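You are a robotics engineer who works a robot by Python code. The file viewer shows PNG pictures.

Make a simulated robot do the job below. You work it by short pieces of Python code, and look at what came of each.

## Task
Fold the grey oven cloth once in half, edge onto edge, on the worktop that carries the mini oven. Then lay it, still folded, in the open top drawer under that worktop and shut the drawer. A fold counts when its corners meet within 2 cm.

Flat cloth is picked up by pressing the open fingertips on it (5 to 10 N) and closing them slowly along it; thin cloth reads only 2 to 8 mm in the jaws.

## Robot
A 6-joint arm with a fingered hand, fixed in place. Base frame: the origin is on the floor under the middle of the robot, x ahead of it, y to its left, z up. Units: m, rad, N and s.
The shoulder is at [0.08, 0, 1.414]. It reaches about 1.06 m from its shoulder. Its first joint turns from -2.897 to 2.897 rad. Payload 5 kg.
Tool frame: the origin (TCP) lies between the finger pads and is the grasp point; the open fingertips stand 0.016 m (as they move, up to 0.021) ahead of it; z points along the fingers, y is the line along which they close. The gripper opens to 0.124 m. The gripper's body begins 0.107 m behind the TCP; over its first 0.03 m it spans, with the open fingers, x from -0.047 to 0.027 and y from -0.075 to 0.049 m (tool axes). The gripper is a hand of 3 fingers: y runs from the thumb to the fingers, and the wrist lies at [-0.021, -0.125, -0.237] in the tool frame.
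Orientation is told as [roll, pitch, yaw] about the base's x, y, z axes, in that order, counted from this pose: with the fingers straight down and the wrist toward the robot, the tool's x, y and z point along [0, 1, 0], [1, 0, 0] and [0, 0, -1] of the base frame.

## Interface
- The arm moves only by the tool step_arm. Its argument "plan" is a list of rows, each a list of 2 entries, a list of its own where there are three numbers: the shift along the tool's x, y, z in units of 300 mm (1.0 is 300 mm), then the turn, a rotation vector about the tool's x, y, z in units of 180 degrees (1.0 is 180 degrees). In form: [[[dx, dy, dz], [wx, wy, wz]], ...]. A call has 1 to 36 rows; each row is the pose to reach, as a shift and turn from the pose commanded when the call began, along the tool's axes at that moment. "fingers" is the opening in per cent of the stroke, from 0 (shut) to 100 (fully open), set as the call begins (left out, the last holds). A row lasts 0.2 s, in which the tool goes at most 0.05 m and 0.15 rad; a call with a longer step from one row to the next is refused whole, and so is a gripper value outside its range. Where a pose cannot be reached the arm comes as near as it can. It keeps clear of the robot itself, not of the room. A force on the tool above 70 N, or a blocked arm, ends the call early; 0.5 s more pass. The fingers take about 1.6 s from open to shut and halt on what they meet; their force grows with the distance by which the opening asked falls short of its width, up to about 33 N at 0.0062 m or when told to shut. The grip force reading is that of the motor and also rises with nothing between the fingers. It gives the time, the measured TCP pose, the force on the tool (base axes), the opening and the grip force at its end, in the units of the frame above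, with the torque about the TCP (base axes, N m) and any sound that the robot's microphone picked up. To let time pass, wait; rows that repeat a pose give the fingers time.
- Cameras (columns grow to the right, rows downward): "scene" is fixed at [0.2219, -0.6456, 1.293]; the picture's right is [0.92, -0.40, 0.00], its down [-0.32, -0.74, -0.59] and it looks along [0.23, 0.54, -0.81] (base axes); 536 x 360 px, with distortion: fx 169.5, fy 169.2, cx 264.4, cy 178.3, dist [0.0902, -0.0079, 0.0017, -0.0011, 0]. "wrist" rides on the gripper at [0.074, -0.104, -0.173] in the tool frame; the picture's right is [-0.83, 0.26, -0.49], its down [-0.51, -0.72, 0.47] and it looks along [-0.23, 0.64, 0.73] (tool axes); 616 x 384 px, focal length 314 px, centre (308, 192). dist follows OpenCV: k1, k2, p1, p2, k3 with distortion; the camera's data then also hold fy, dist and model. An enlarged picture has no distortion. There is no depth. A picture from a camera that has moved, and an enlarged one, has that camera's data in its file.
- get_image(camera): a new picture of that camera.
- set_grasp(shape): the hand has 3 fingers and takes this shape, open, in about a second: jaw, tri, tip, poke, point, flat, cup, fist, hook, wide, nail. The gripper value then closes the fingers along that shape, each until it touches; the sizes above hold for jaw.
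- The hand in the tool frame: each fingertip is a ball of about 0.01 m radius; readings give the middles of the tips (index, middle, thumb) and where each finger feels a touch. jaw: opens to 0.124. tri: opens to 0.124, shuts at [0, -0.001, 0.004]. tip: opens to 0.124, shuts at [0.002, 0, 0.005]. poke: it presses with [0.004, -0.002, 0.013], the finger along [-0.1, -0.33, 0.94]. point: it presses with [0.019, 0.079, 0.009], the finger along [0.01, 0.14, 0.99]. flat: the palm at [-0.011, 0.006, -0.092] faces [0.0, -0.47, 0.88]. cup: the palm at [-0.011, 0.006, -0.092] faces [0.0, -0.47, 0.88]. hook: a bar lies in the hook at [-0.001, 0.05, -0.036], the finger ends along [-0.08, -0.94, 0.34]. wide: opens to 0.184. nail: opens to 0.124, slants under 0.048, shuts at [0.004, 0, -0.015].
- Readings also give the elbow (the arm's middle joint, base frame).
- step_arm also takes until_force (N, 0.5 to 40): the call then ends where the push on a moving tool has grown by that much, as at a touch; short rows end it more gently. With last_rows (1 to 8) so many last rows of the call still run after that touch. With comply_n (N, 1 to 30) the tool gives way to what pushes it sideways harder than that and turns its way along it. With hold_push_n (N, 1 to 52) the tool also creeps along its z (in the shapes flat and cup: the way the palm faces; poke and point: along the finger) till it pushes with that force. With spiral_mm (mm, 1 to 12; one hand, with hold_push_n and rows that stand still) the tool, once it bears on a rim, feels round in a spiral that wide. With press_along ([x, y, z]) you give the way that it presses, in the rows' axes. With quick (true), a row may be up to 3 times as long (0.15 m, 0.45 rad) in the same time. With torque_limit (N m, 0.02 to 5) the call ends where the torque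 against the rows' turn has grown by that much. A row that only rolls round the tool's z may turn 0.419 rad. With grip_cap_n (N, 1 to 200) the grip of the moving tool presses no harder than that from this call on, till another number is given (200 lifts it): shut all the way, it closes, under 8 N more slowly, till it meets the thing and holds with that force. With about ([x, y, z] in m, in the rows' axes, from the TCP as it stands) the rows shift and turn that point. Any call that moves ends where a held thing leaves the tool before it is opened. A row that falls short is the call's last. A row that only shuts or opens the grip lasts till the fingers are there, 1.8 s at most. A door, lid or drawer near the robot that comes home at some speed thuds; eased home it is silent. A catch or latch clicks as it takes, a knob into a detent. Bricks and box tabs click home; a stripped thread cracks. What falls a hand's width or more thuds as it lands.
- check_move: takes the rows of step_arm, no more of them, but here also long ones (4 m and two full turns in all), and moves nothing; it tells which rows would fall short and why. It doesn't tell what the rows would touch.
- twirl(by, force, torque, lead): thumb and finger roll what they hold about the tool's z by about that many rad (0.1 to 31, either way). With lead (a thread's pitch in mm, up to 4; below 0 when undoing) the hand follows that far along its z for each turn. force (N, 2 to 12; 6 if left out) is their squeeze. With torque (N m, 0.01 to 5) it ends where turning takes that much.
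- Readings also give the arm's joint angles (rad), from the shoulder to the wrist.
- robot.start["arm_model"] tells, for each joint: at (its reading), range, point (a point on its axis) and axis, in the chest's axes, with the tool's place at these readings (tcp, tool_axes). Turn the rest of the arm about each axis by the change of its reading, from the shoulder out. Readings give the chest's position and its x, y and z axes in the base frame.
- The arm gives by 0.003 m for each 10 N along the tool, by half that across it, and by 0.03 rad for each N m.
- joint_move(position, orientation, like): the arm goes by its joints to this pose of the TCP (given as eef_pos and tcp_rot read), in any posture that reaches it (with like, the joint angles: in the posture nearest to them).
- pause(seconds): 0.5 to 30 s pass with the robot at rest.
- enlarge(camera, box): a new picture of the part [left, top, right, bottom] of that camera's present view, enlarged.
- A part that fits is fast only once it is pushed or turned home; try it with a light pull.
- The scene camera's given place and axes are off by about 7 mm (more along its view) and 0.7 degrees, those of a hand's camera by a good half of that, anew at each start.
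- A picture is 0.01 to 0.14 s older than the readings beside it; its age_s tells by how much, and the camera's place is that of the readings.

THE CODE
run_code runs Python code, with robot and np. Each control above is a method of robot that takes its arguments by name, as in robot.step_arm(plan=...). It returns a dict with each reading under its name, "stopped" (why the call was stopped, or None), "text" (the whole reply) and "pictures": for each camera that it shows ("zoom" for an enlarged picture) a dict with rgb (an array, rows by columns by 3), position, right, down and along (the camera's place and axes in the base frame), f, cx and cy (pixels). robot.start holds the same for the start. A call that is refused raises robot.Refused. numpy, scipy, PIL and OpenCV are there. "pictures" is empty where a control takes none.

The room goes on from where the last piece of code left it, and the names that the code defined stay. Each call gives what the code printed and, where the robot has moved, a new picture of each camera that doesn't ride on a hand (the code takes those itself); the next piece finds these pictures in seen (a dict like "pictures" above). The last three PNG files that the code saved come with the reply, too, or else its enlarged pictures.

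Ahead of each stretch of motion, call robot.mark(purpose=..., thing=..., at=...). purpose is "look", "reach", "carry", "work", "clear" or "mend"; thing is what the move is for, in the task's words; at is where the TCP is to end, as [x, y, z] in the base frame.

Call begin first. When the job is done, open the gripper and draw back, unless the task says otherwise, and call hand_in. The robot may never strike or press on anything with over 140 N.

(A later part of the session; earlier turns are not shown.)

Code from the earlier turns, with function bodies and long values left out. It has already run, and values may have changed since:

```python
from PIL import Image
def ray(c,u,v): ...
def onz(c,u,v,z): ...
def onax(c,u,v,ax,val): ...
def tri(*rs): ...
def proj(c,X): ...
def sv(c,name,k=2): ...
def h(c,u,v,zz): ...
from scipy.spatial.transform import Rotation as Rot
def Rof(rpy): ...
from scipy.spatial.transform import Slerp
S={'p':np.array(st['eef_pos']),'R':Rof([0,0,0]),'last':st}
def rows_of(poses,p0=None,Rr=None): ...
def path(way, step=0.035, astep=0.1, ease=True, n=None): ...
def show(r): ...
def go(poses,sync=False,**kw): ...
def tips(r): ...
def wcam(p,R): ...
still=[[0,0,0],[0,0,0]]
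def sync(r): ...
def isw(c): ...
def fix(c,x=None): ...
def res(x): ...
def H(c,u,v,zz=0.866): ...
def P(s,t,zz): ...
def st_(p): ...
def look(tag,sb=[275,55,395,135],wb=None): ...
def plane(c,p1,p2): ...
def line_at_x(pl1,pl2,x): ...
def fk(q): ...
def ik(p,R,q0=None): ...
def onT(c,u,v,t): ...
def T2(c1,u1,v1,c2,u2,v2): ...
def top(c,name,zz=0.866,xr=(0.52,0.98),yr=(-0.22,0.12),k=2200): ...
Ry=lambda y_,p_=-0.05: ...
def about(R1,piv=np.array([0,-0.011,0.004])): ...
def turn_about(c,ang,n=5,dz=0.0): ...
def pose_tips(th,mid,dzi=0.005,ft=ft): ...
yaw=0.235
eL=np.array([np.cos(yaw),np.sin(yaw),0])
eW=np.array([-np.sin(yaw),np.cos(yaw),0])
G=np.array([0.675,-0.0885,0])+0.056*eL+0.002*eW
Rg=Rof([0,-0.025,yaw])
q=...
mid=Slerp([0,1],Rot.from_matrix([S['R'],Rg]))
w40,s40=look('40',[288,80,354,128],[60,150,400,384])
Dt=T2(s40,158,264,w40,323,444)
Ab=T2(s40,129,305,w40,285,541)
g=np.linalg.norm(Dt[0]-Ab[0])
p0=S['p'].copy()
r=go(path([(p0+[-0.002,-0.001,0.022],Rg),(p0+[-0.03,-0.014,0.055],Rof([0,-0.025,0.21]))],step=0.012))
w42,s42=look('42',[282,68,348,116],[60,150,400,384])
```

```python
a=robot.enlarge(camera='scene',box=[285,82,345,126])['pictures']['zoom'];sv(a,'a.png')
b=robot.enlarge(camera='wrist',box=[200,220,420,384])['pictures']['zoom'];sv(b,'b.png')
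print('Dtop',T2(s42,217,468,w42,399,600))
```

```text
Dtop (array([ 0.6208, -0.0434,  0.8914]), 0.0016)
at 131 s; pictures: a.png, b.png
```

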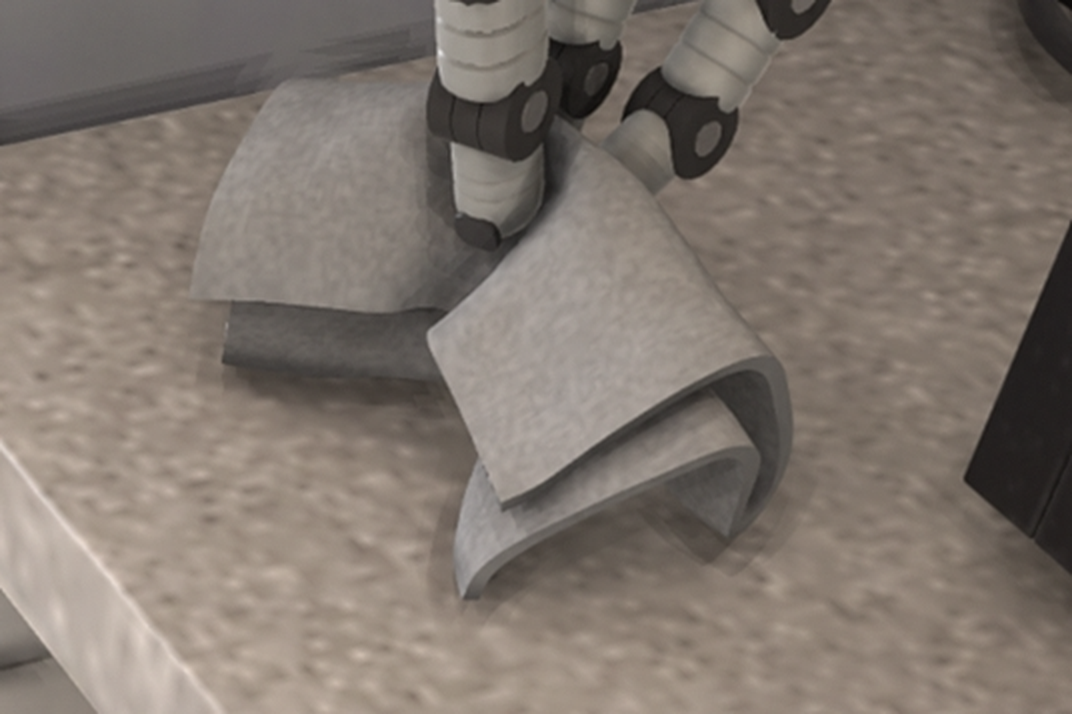

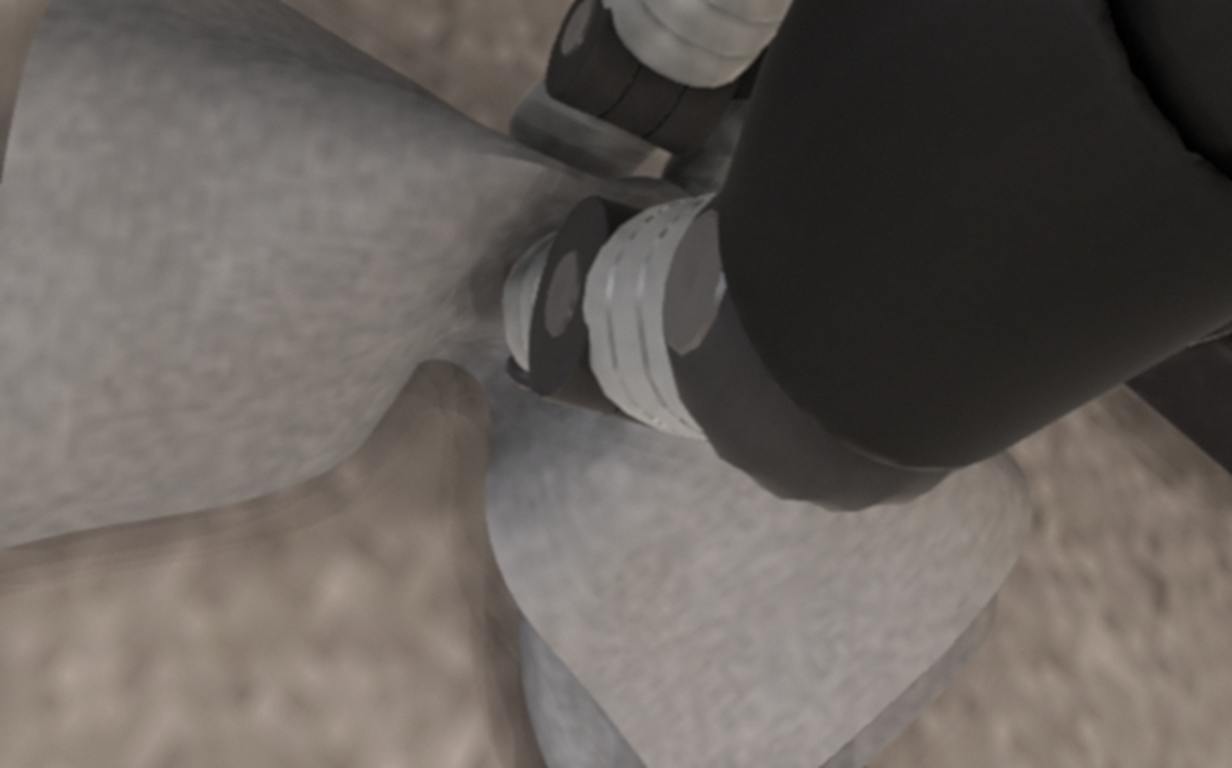

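```python
pp=path([([0.655,-0.11,0.972],Rof([0,-0.03,0.17])),([0.54,-0.185,0.975],Rof([0,-0.05,0.05])),([0.455,-0.24,0.93],Rof([0,-0.04,-0.05])),([0.425,-0.255,0.85],Rof([0,-0.025,-0.1])),([0.42,-0.255,0.805],Rof([0,-0.025,-0.1]))],step=0.028,astep=0.06)
cm=robot.check_move(plan=rows_of(pp))['text'];print(len(pp),cm)
if cm.startswith('every'):
    r=go(pp)
    w43,s43=look('43',[235,125,325,200],[60,150,420,384]);print(tips(r))
```

```text
19 every row is in reach
fingertips at the last pose, as now bent (base frame): [[0.423, -0.249, 0.8], [0.423, -0.273, 0.8], [0.399, -0.256, 0.798]]
{'stopped': None, 'clock': 139.3, 'eef_pos': [0.4198, -0.2576, 0.8016], 'tcp_rot': [-0.001, -0.021, -0.093], 'wrist_force': [-0.6, 0.4, 0.4], 'moment': [-0.01, 0.04, -0.01], 'grip_width': 0.0002, 'finger_force': 12.0, 'shape': 'jaw', 'fingertips': [[0.0076, 0.0011, 0.0037], [-0.0162, 0.0035, 0.0042], [-0.0021, -0.021, 0.0043]], 'joint angles': [0.909, -0.169, 0.0, 1.953, 0.485, -1.319, -0.826], 'elbow': [0.0625, 0.0263, 0.9996], "joints allow a turn about the tool's z of": [2.269, -1.222]}
[[ 0.4217 -0.2501  0.7979]
 [ 0.4219 -0.2741  0.7975]
 [ 0.3988 -0.2578  0.7969]]
at 140 s; pictures: scene, w43.png, s43.png
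```

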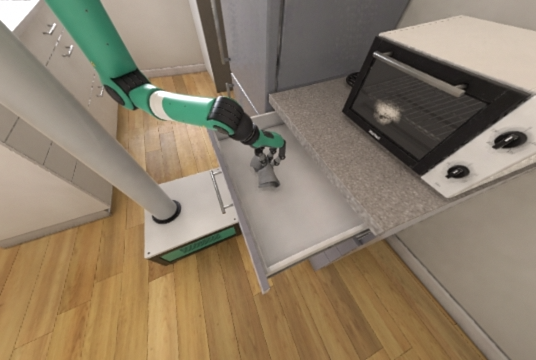

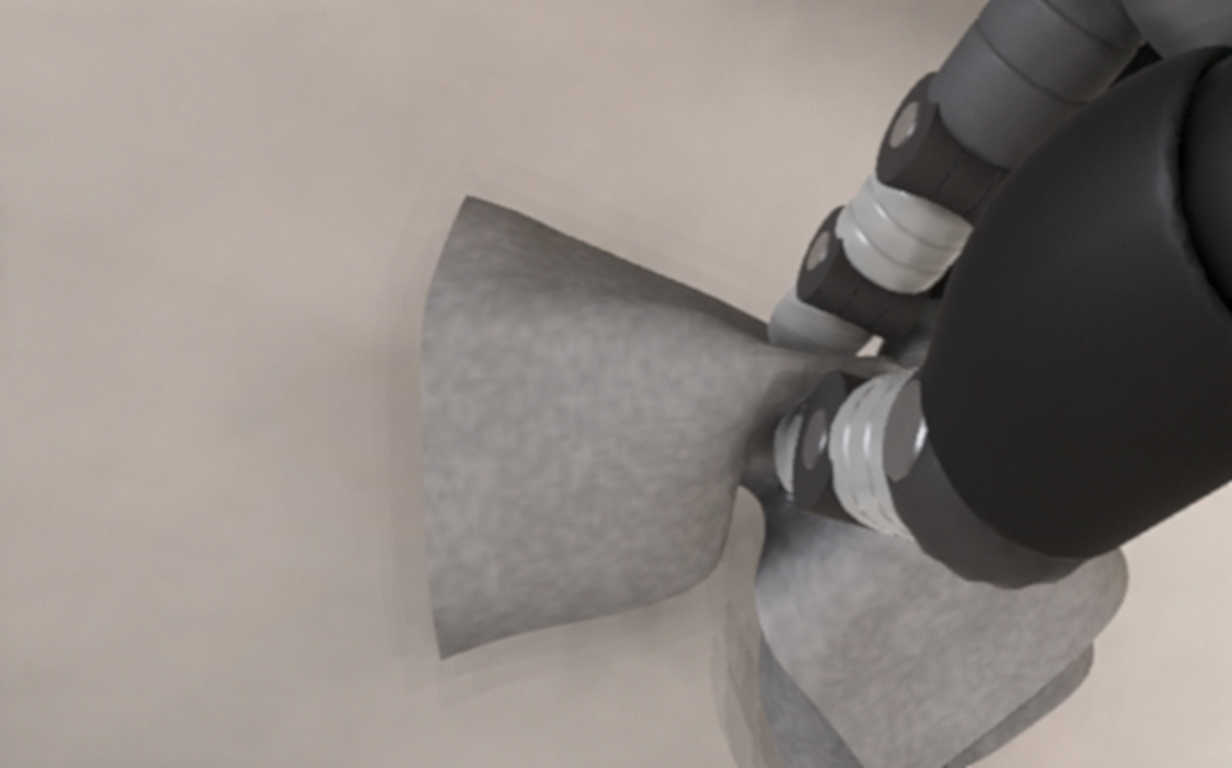

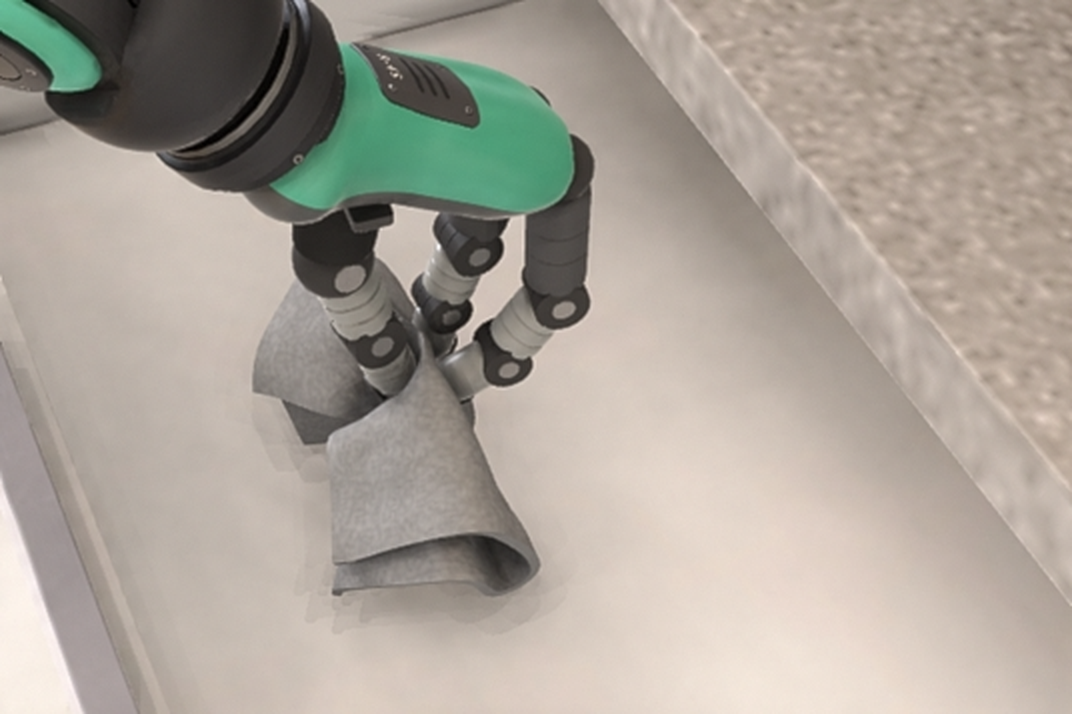

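```python
print('Dtop',T2(s43,252,390,w43,441,659))
Rd=Rof([0,-0.025,-0.1])
r=go(path([([0.432,-0.256,0.788],Rd),([0.455,-0.258,0.774],Rd),([0.475,-0.26,0.762],Rd)],step=0.008))
w44,s44=look('44',[255,145,315,200],[60,150,420,384]);print(tips(r))
```

```text
Dtop (array([ 0.3523, -0.208 ,  0.751 ]), 0.0017)
{'stopped': None, 'clock': 146.0, 'eef_pos': [0.4734, -0.2616, 0.7595], 'tcp_rot': [-0.001, -0.022, -0.093], 'wrist_force': [0.8, 0.1, -0.5], 'moment': [-0.01, 0.03, -0.03], 'grip_width': 0.0002, 'finger_force': 11.7, 'shape': 'jaw', 'fingertips': [[0.0076, 0.0011, 0.0037], [-0.0162, 0.0035, 0.0042], [-0.0025, -0.02, 0.0043]], 'joint angles': [0.799, -0.077, 0.0, 1.751, 0.45, -1.173, -0.775], 'elbow': [0.0836, -0.0045, 0.9966], "joints allow a turn about the tool's z of": [2.618, -1.745]}
[[ 0.4753 -0.2541  0.7558]
 [ 0.4755 -0.2781  0.7554]
 [ 0.4534 -0.2622  0.7548]]
at 147 s; pictures: scene, w44.png, s44.png
```

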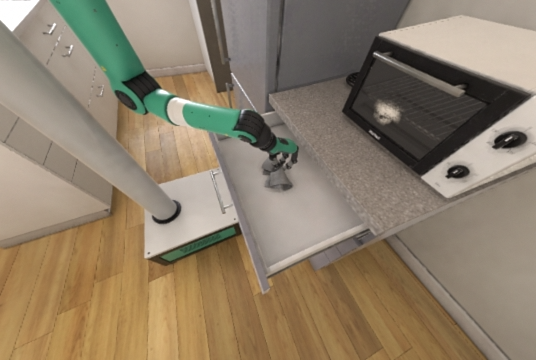

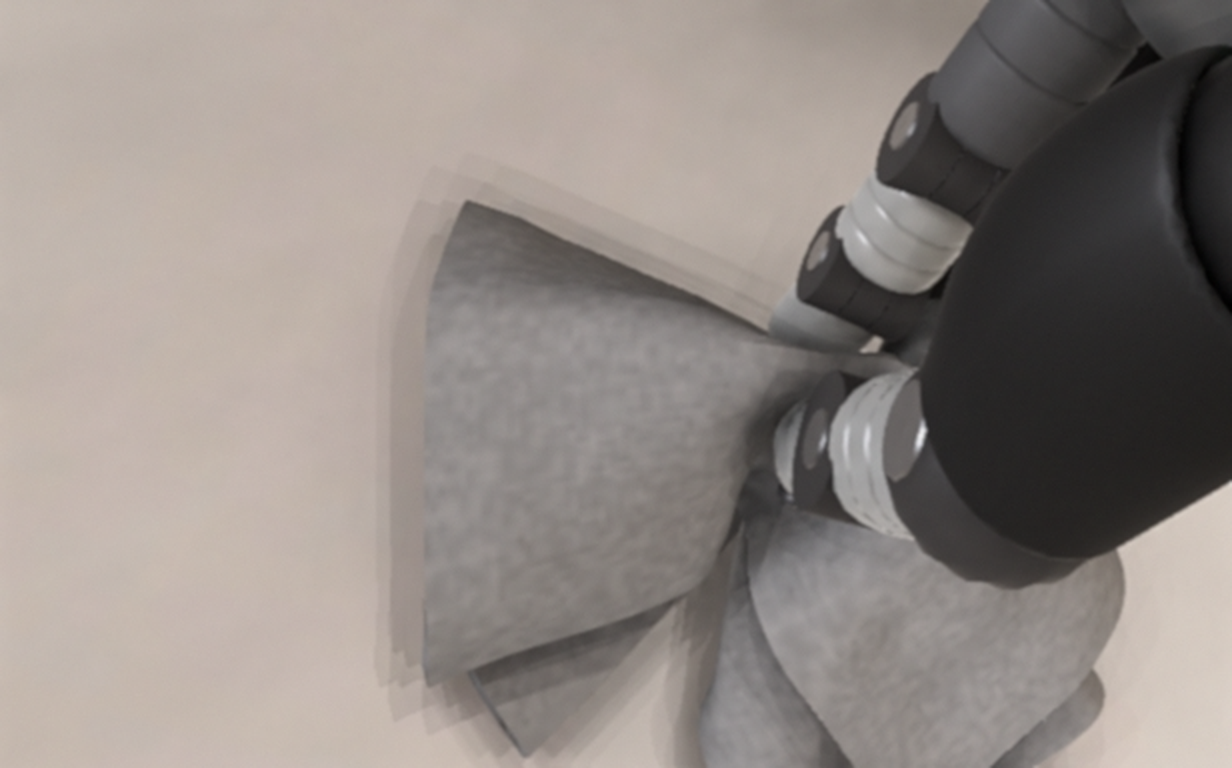

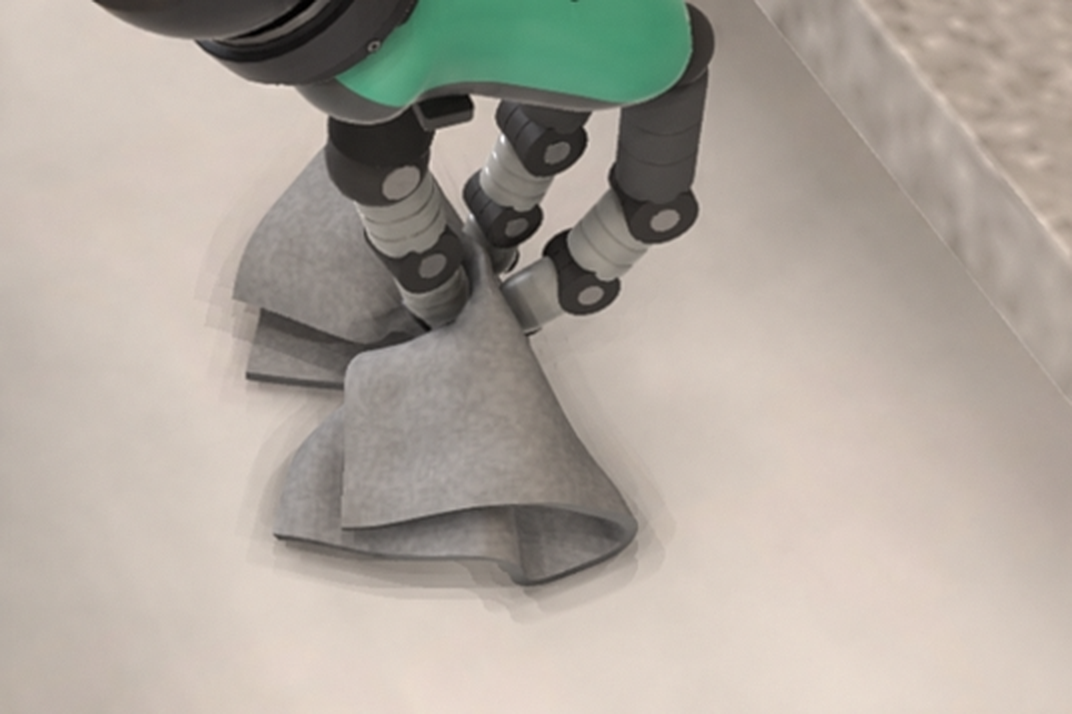

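```python
r=go(path([([0.452,-0.259,0.761],Rd),([0.425,-0.256,0.751],Rd)],step=0.008))
w45,s45=look('45',[245,148,305,203],[60,150,420,384]);print(tips(r))
```

```text
{'stopped': None, 'clock': 152.5, 'eef_pos': [0.4254, -0.2572, 0.7488], 'tcp_rot': [-0.001, -0.025, -0.095], 'wrist_force': [-0.4, -0.9, 0.0], 'moment': [0.02, -0.01, -0.02], 'grip_width': 0.0002, 'finger_force': 11.7, 'shape': 'jaw', 'fingertips': [[0.0076, 0.0011, 0.0037], [-0.0162, 0.0035, 0.0042], [-0.0025, -0.02, 0.0043]], 'joint angles': [0.895, -0.166, 0.0, 1.806, 0.503, -1.185, -0.885], 'elbow': [0.0634, 0.0258, 0.9986], "joints allow a turn about the tool's z of": [2.618, -1.571]}
[[ 0.4273 -0.2498  0.7451]
 [ 0.4275 -0.2737  0.7447]
 [ 0.4054 -0.2578  0.744 ]]
at 153 s; pictures: scene, w45.png, s45.png
```

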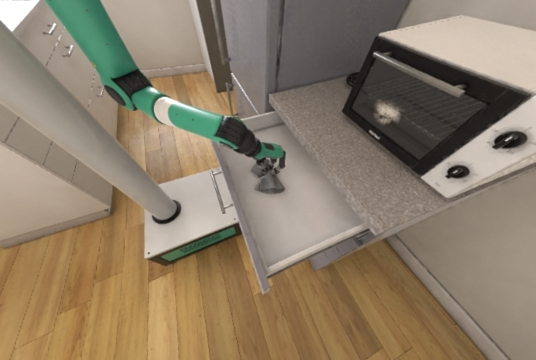

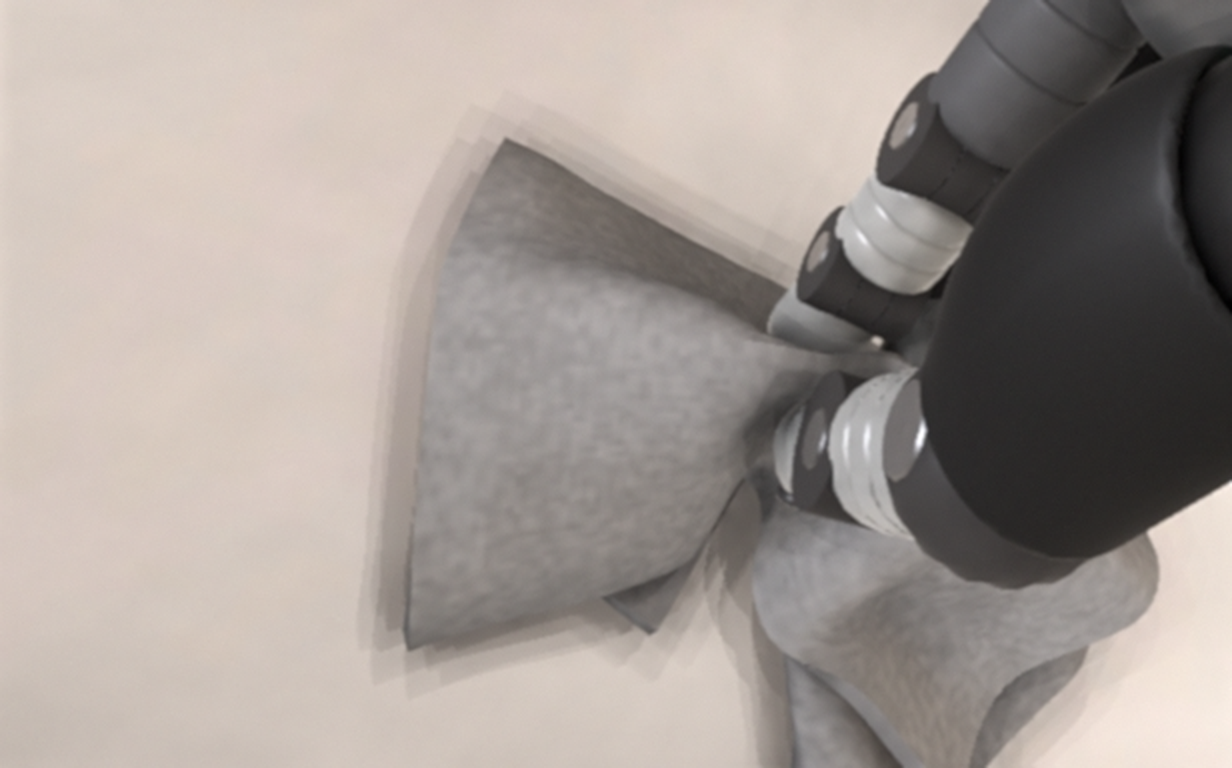

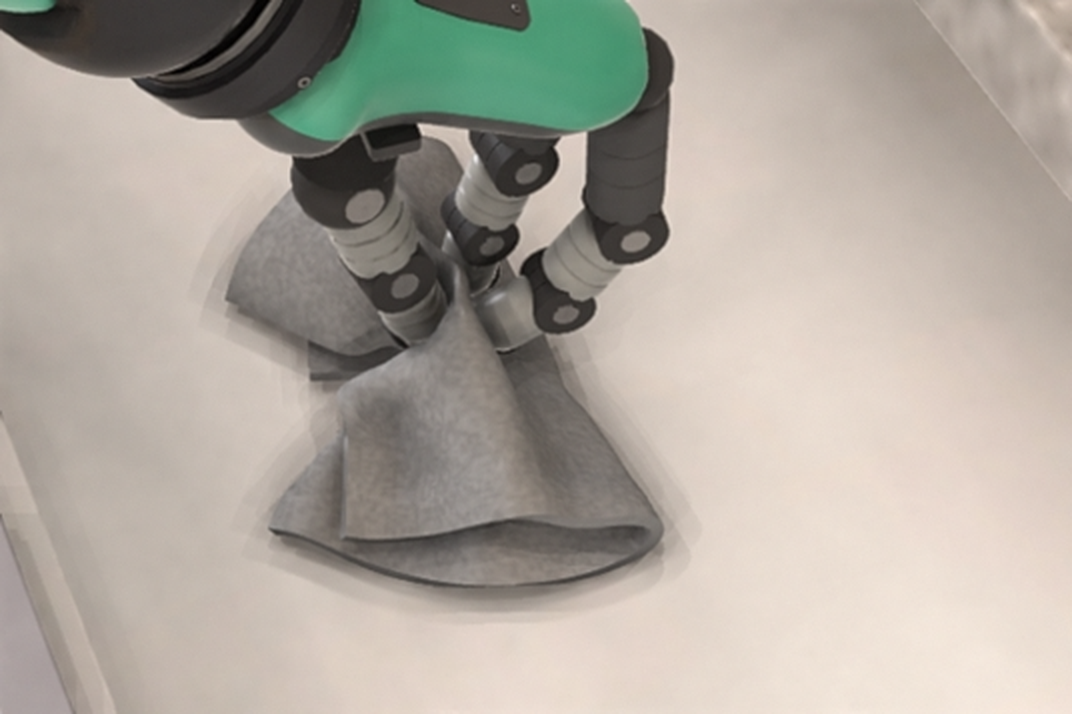

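```python
p0=S['p'].copy()
r=go([(p0+[0,0,-dz],Rd) for dz in (0.005,0.01,0.014,0.018,0.021,0.024,0.027,0.03)],until_force=3)
w46,s46=look('46',[245,150,305,205],[60,150,420,384]);print(tips(r))
```

```text
{'stopped': "stopped in row 6: the force on the tool changed by as much as was asked; the commanded pose now lies on the row's line, as far along as the tool got", 'clock': 158.4, 'eef_pos': [0.4245, -0.2572, 0.7354], 'tcp_rot': [-0.001, -0.023, -0.095], 'wrist_force': [0.6, -0.6, 3.1], 'moment': [0.02, 0.01, -0.05], 'grip_width': 0.0002, 'finger_force': 12.2, 'shape': 'jaw', 'fingertips': [[0.0076, 0.0011, 0.0037], [-0.0162, 0.0035, 0.0042], [-0.0025, -0.02, 0.0043]], 'joint angles': [0.897, -0.162, 0.0, 1.765, 0.51, -1.152, -0.906], 'elbow': [0.0626, 0.0257, 0.9989], "joints allow a turn about the tool's z of": [2.618, -1.745], 'stopped in row 6': "the force on the tool changed by as much as was asked; the commanded pose now lies on the row's line, as far along as the tool got"}
[[ 0.4264 -0.2498  0.7317]
 [ 0.4265 -0.2737  0.7313]
 [ 0.4045 -0.2578  0.7306]]
at 159 s; pictures: scene, w46.png, s46.png
```

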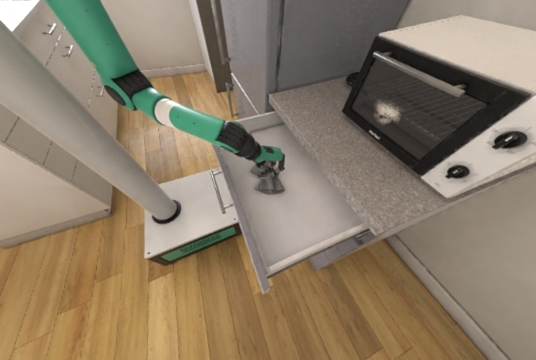

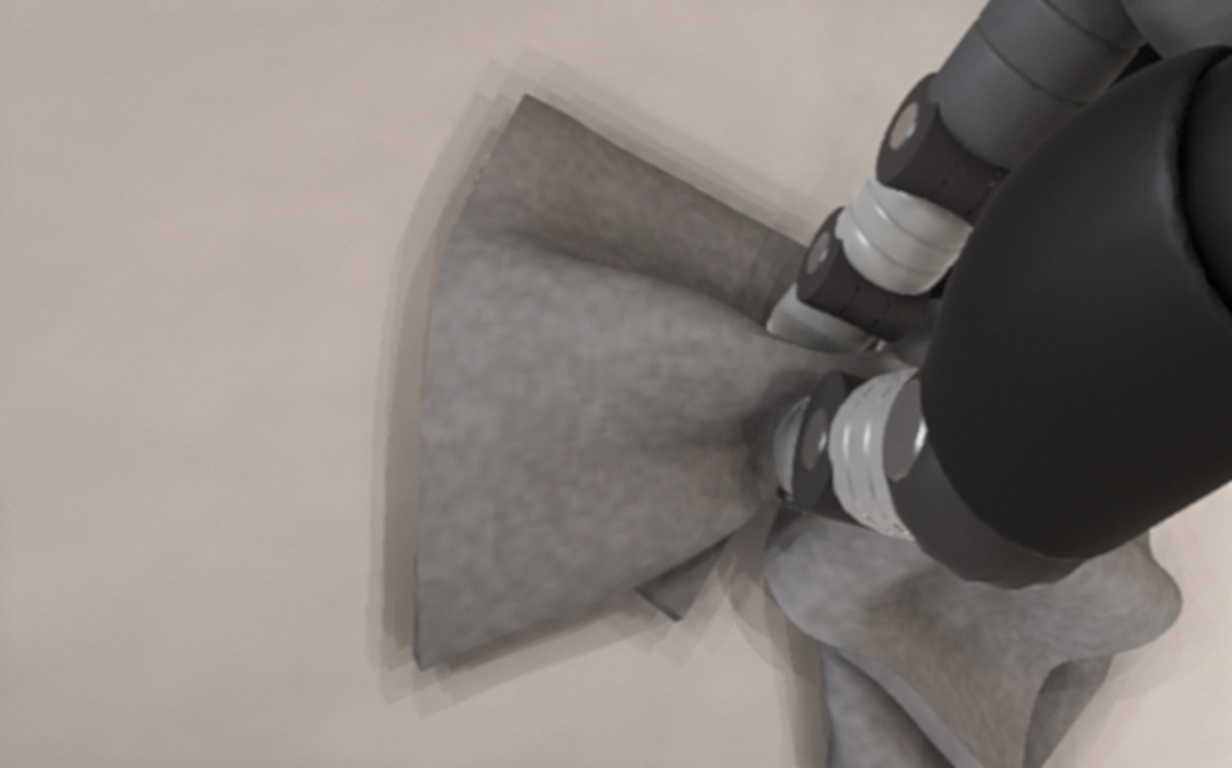

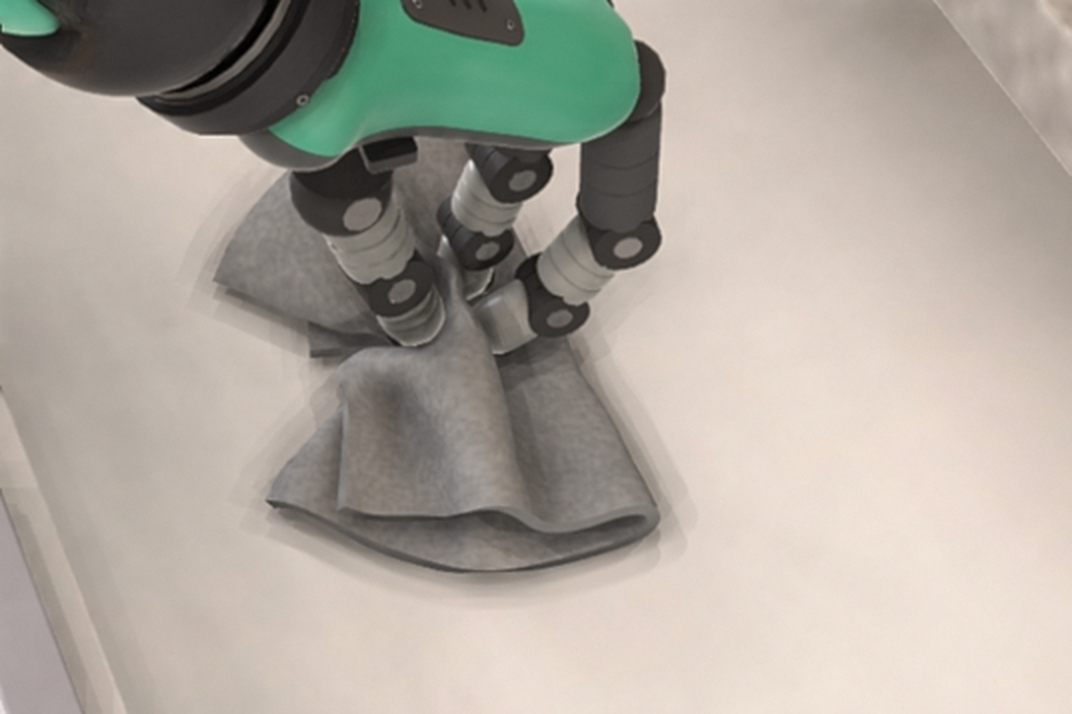

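```python
a=robot.enlarge(camera='wrist',box=[150,270,300,370])['pictures']['zoom'];sv(a,'a.png')
b=robot.enlarge(camera='scene',box=[250,160,280,185])['pictures']['zoom'];sv(b,'b.png')
print('Dtop',T2(s46,214,282,w46,420,667),'Abot',T2(s46,311,356,w46,680,618))
Image.fromarray(np.hstack([top(w46,None,zz=0.718,xr=(0.3,0.55),yr=(-0.38,-0.13),k=2400),top(s46,None,zz=0.718,xr=(0.3,0.55),yr=(-0.38,-0.13),k=2400)])).save('t.png')
```

```text
Dtop (array([ 0.3519, -0.2025,  0.706 ]), 0.0018) Abot (array([ 0.3713, -0.2439,  0.7054]), 0.0018)
at 163 s; pictures: a.png, b.png, t.png
```

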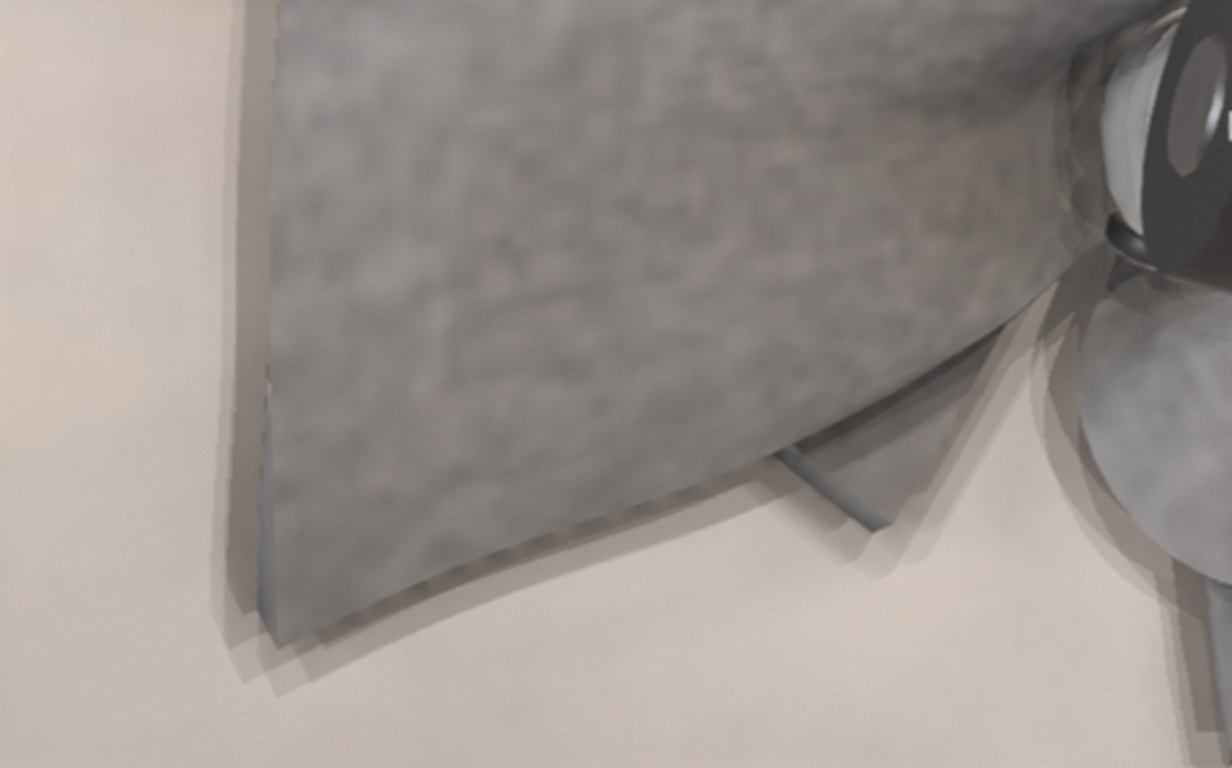

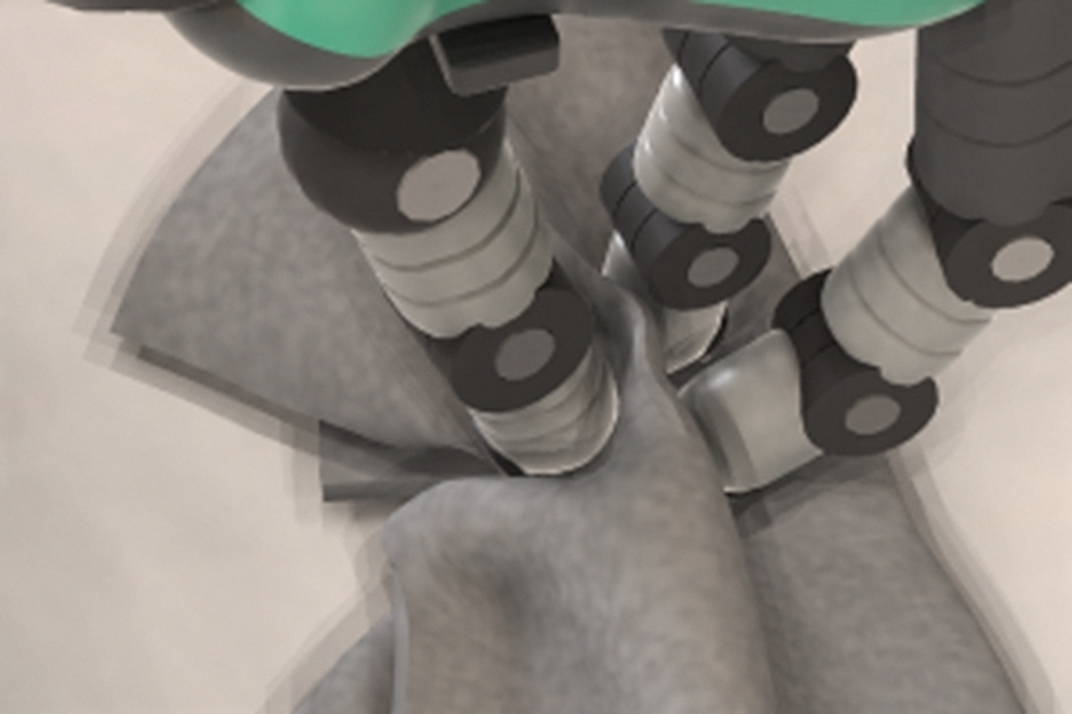

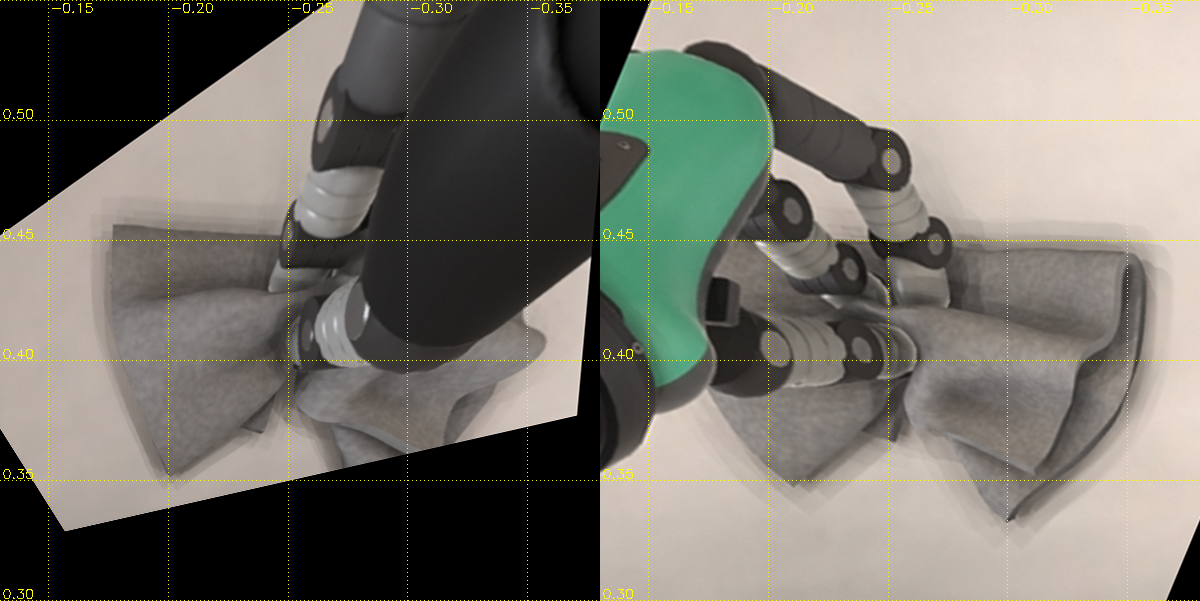

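```python
robot.mark(purpose='mend',thing='folded grey oven cloth',at=[0.468,-0.27,0.745])
r=go(path([([0.428,-0.258,0.748],Rd),([0.45,-0.264,0.749],Rd),([0.47,-0.272,0.747],Rd)],step=0.008))
w47,s47=look('47',[257,150,317,205],[60,150,420,384]);print(tips(r))
```

```text
{'stopped': None, 'clock': 165.4, 'eef_pos': [0.471, -0.2724, 0.7446], 'tcp_rot': [0.001, -0.022, -0.104], 'wrist_force': [0.4, -0.6, 0.8], 'moment': [0.03, 0.0, 0.02], 'grip_width': 0.0002, 'finger_force': 11.9, 'shape': 'jaw', 'fingertips': [[0.0076, 0.0011, 0.0037], [-0.0162, 0.0035, 0.0042], [-0.0025, -0.02, 0.0043]], 'joint angles': [0.824, -0.066, 0.0, 1.696, 0.466, -1.14, -0.812], 'elbow': [0.086, -0.0089, 0.9955], "joints allow a turn about the tool's z of": [2.793, -2.094]}
[[ 0.473  -0.265   0.7409]
 [ 0.4729 -0.2889  0.7405]
 [ 0.4509 -0.2728  0.7399]]
at 166 s; pictures: scene, w47.png, s47.png
```

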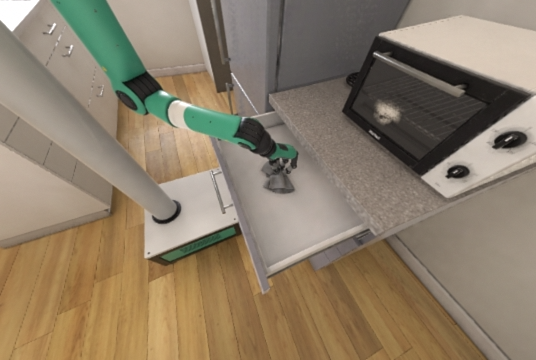

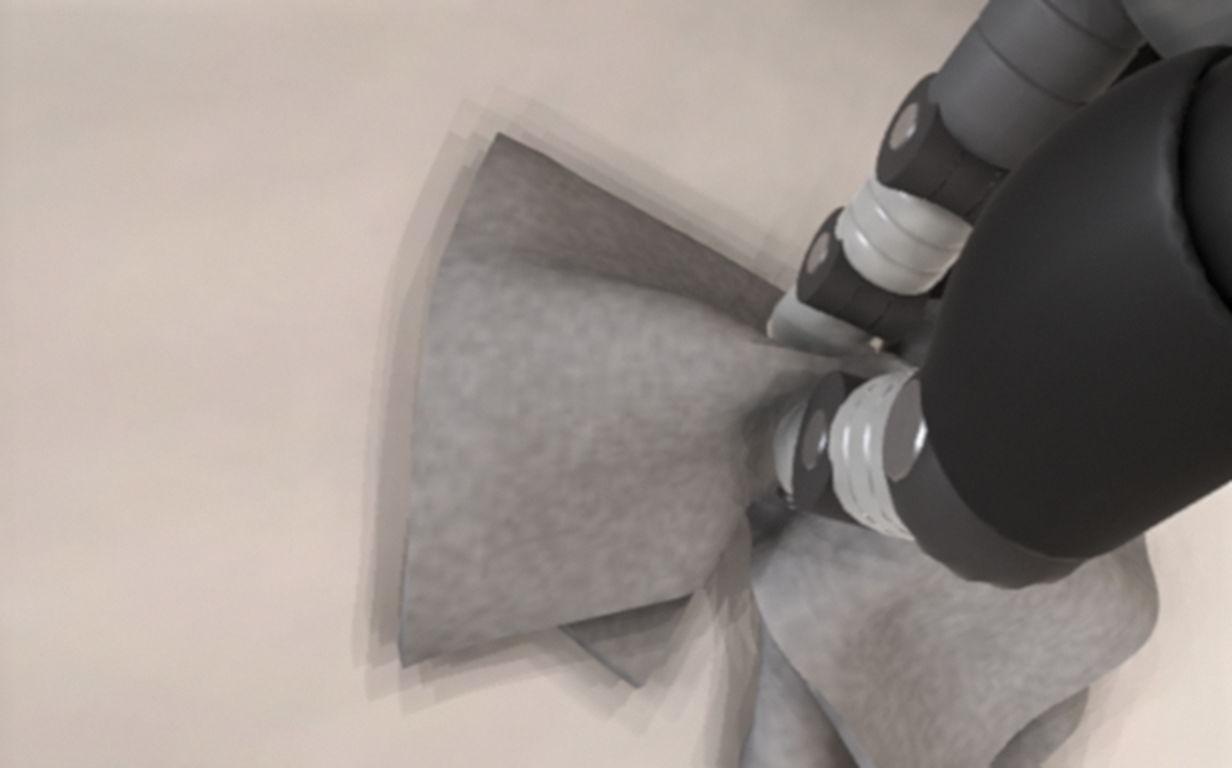

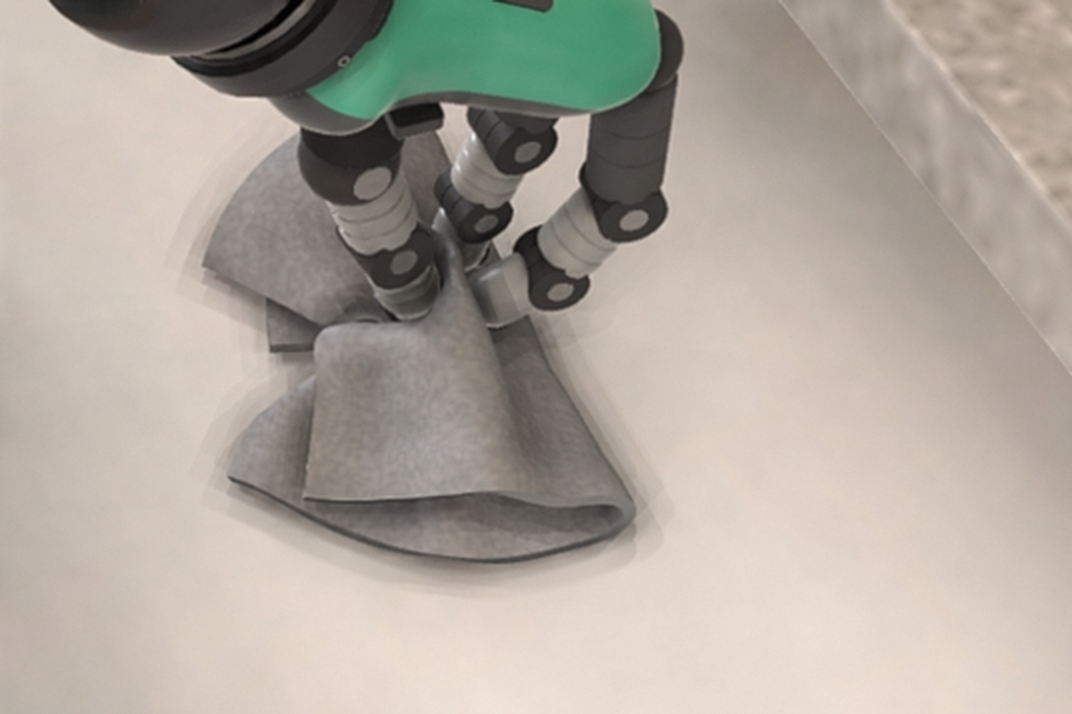

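```python
robot.mark(purpose='clear',thing='folded grey oven cloth',at=[0.455,-0.28,0.785])
p0=S['p'].copy()
r=go([(p0+[0,0,-0.006],Rd),(p0+[0,0,-0.011],Rd),(p0+[0,0,-0.014],Rd)],hold_push_n=3)
p0=S['p'].copy();Rr=S['R']
r=go([(p0+[-0.003,0,-0.001],Rr),(p0+[-0.006,0,-0.002],Rr),(p0+[-0.008,0,-0.003],Rr),(p0+[-0.008,0,-0.003],Rr)],hold_push_n=3,fingers=46)
p0=S['p'].copy();Rr=S['R']
r=go([(p0+[0,0,0.008],Rr),(p0+[-0.002,-0.002,0.025],Rr),(p0+[-0.006,-0.008,0.045],Rr),(p0+[-0.01,-0.015,0.056],Rr)])
w48,s48=look('48',[250,148,315,208],[60,130,420,384]);print(tips(r))
```

```text
{'stopped': None, 'clock': 167.0, 'eef_pos': [0.4717, -0.2737, 0.7328], 'tcp_rot': [-0.001, -0.023, -0.103], 'wrist_force': [0.5, 0.5, 4.6], 'moment': [0.05, 0.07, -0.01], 'grip_width': 0.0002, 'finger_force': 11.4, 'shape': 'jaw', 'fingertips': [[0.0075, -0.0002, 0.0037], [-0.0162, 0.0035, 0.0042], [-0.0025, -0.02, 0.0043]], 'joint angles': [0.824, -0.063, 0.0, 1.66, 0.475, -1.11, -0.831], 'elbow': [0.0858, -0.0121, 0.9963], "joints allow a turn about the tool's z of": [2.967, -2.443]}
{'stopped': None, 'clock': 168.3, 'eef_pos': [0.463, -0.2716, 0.7277], 'tcp_rot': [-0.001, -0.023, -0.103], 'wrist_force': [0.2, 0.0, 0.7], 'moment': [-0.01, -0.02, 0.03], 'grip_width': 0.0587, 'finger_force': 11.7, 'shape': 'jaw', 'fingertips': [[0.0077, 0.0387, 0.0053], [-0.0161, 0.0376, 0.0046], [-0.0001, -0.0418, 0.0032]], 'joint angles': [0.838, -0.079, 0.0, 1.662, 0.485, -1.105, -0.85], 'elbow': [0.0871, -0.0033, 0.9974], "joints allow a turn about the tool's z of": [2.967, -2.443]}
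{'stopped': 'stopped in row 4: the held thing left the tool; the commanded pose is now the measured one', 'clock': 169.6, 'eef_pos': [0.4602, -0.2755, 0.7499], 'tcp_rot': [-0.001, -0.023, -0.103], 'wrist_force': [0.1, 0.2, -0.1], 'moment': [-0.01, 0.03, 0.0], 'grip_width': 0.052, 'finger_force': 0.0, 'shape': 'jaw', 'fingertips': [[0.0074, 0.0378, 0.0063], [-0.0161, 0.0376, 0.0046], [0.0008, -0.0389, 0.0041]], 'joint angles': [0.848, -0.08, 0.0, 1.724, 0.476, -1.162, -0.831], 'elbow': [0.0845, -0.0033, 0.9984], "joints allow a turn about the tool's z of": [2.618, -1.92], 'stopped in row 4': 'the held thing left the tool; the commanded pose is now the measured one'}
[[ 0.4987 -0.272   0.7445]
 [ 0.496  -0.2954  0.7462]
 [ 0.4217 -0.2707  0.7449]]
at 170 s; pictures: scene, w48.png, s48.png
```

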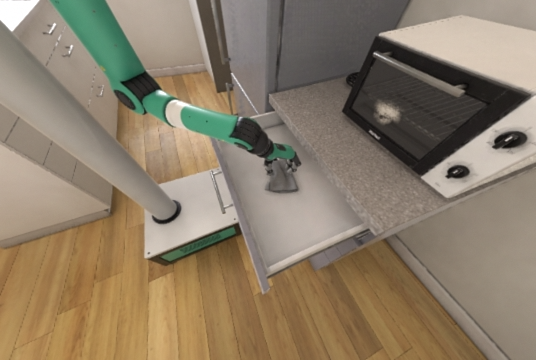

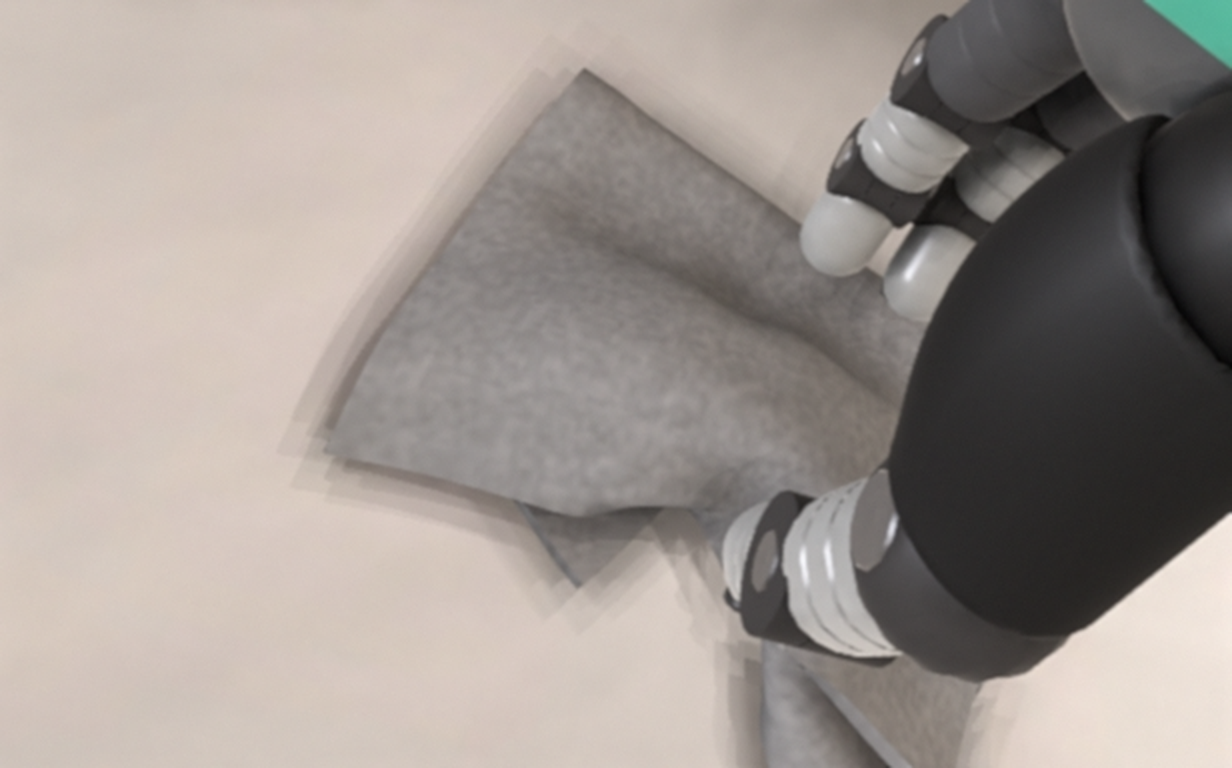

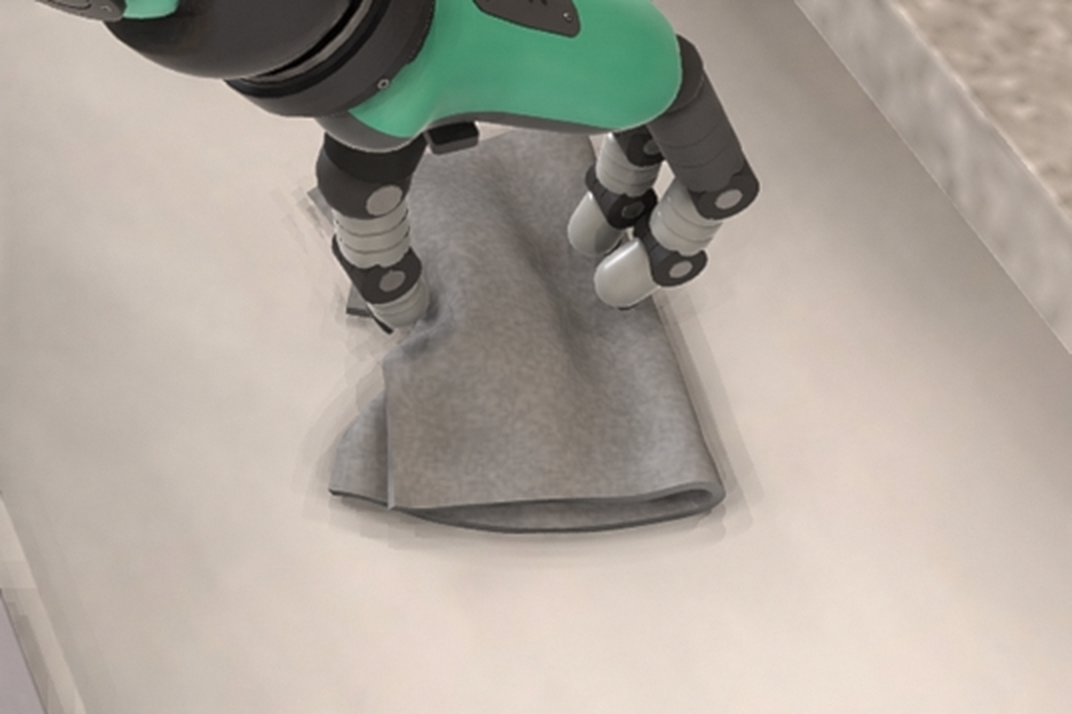

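```python
a=robot.enlarge(camera='scene',box=[260,155,305,198])['pictures']['zoom'];sv(a,'a.png')
w49=robot.get_image(camera='wrist')['pictures']['wrist']
print('Dtop',T2(s48,307,190,w48,323,451),'Abot',T2(s48,347,313,w48,578,585),'foldL',H(w48,585,70,0.72))
print('Bbot',H(s48,329,490,0.711),'Ctop',H(s48,391,508,0.72),'foldR',H(s48,722,492,0.717))
kw=dict(xr=(0.32,0.56),yr=(-0.40,-0.15),k=2400)
Image.fromarray(np.hstack([top(w48,None,zz=0.713,**kw),top(a,None,zz=0.713,**kw)])).save('t.png')
```

```text
Dtop (array([ 0.4218, -0.185 ,  0.7088]), 0.0017) Abot (array([ 0.4142, -0.2425,  0.7042]), 0.0019) foldL [ 0.5318 -0.1984  0.72  ]
Bbot [ 0.3741 -0.3154  0.711 ] Ctop [ 0.3884 -0.3352  0.72  ] foldR [ 0.4966 -0.3712  0.717 ]
at 170 s; pictures: a.png, t.png
```

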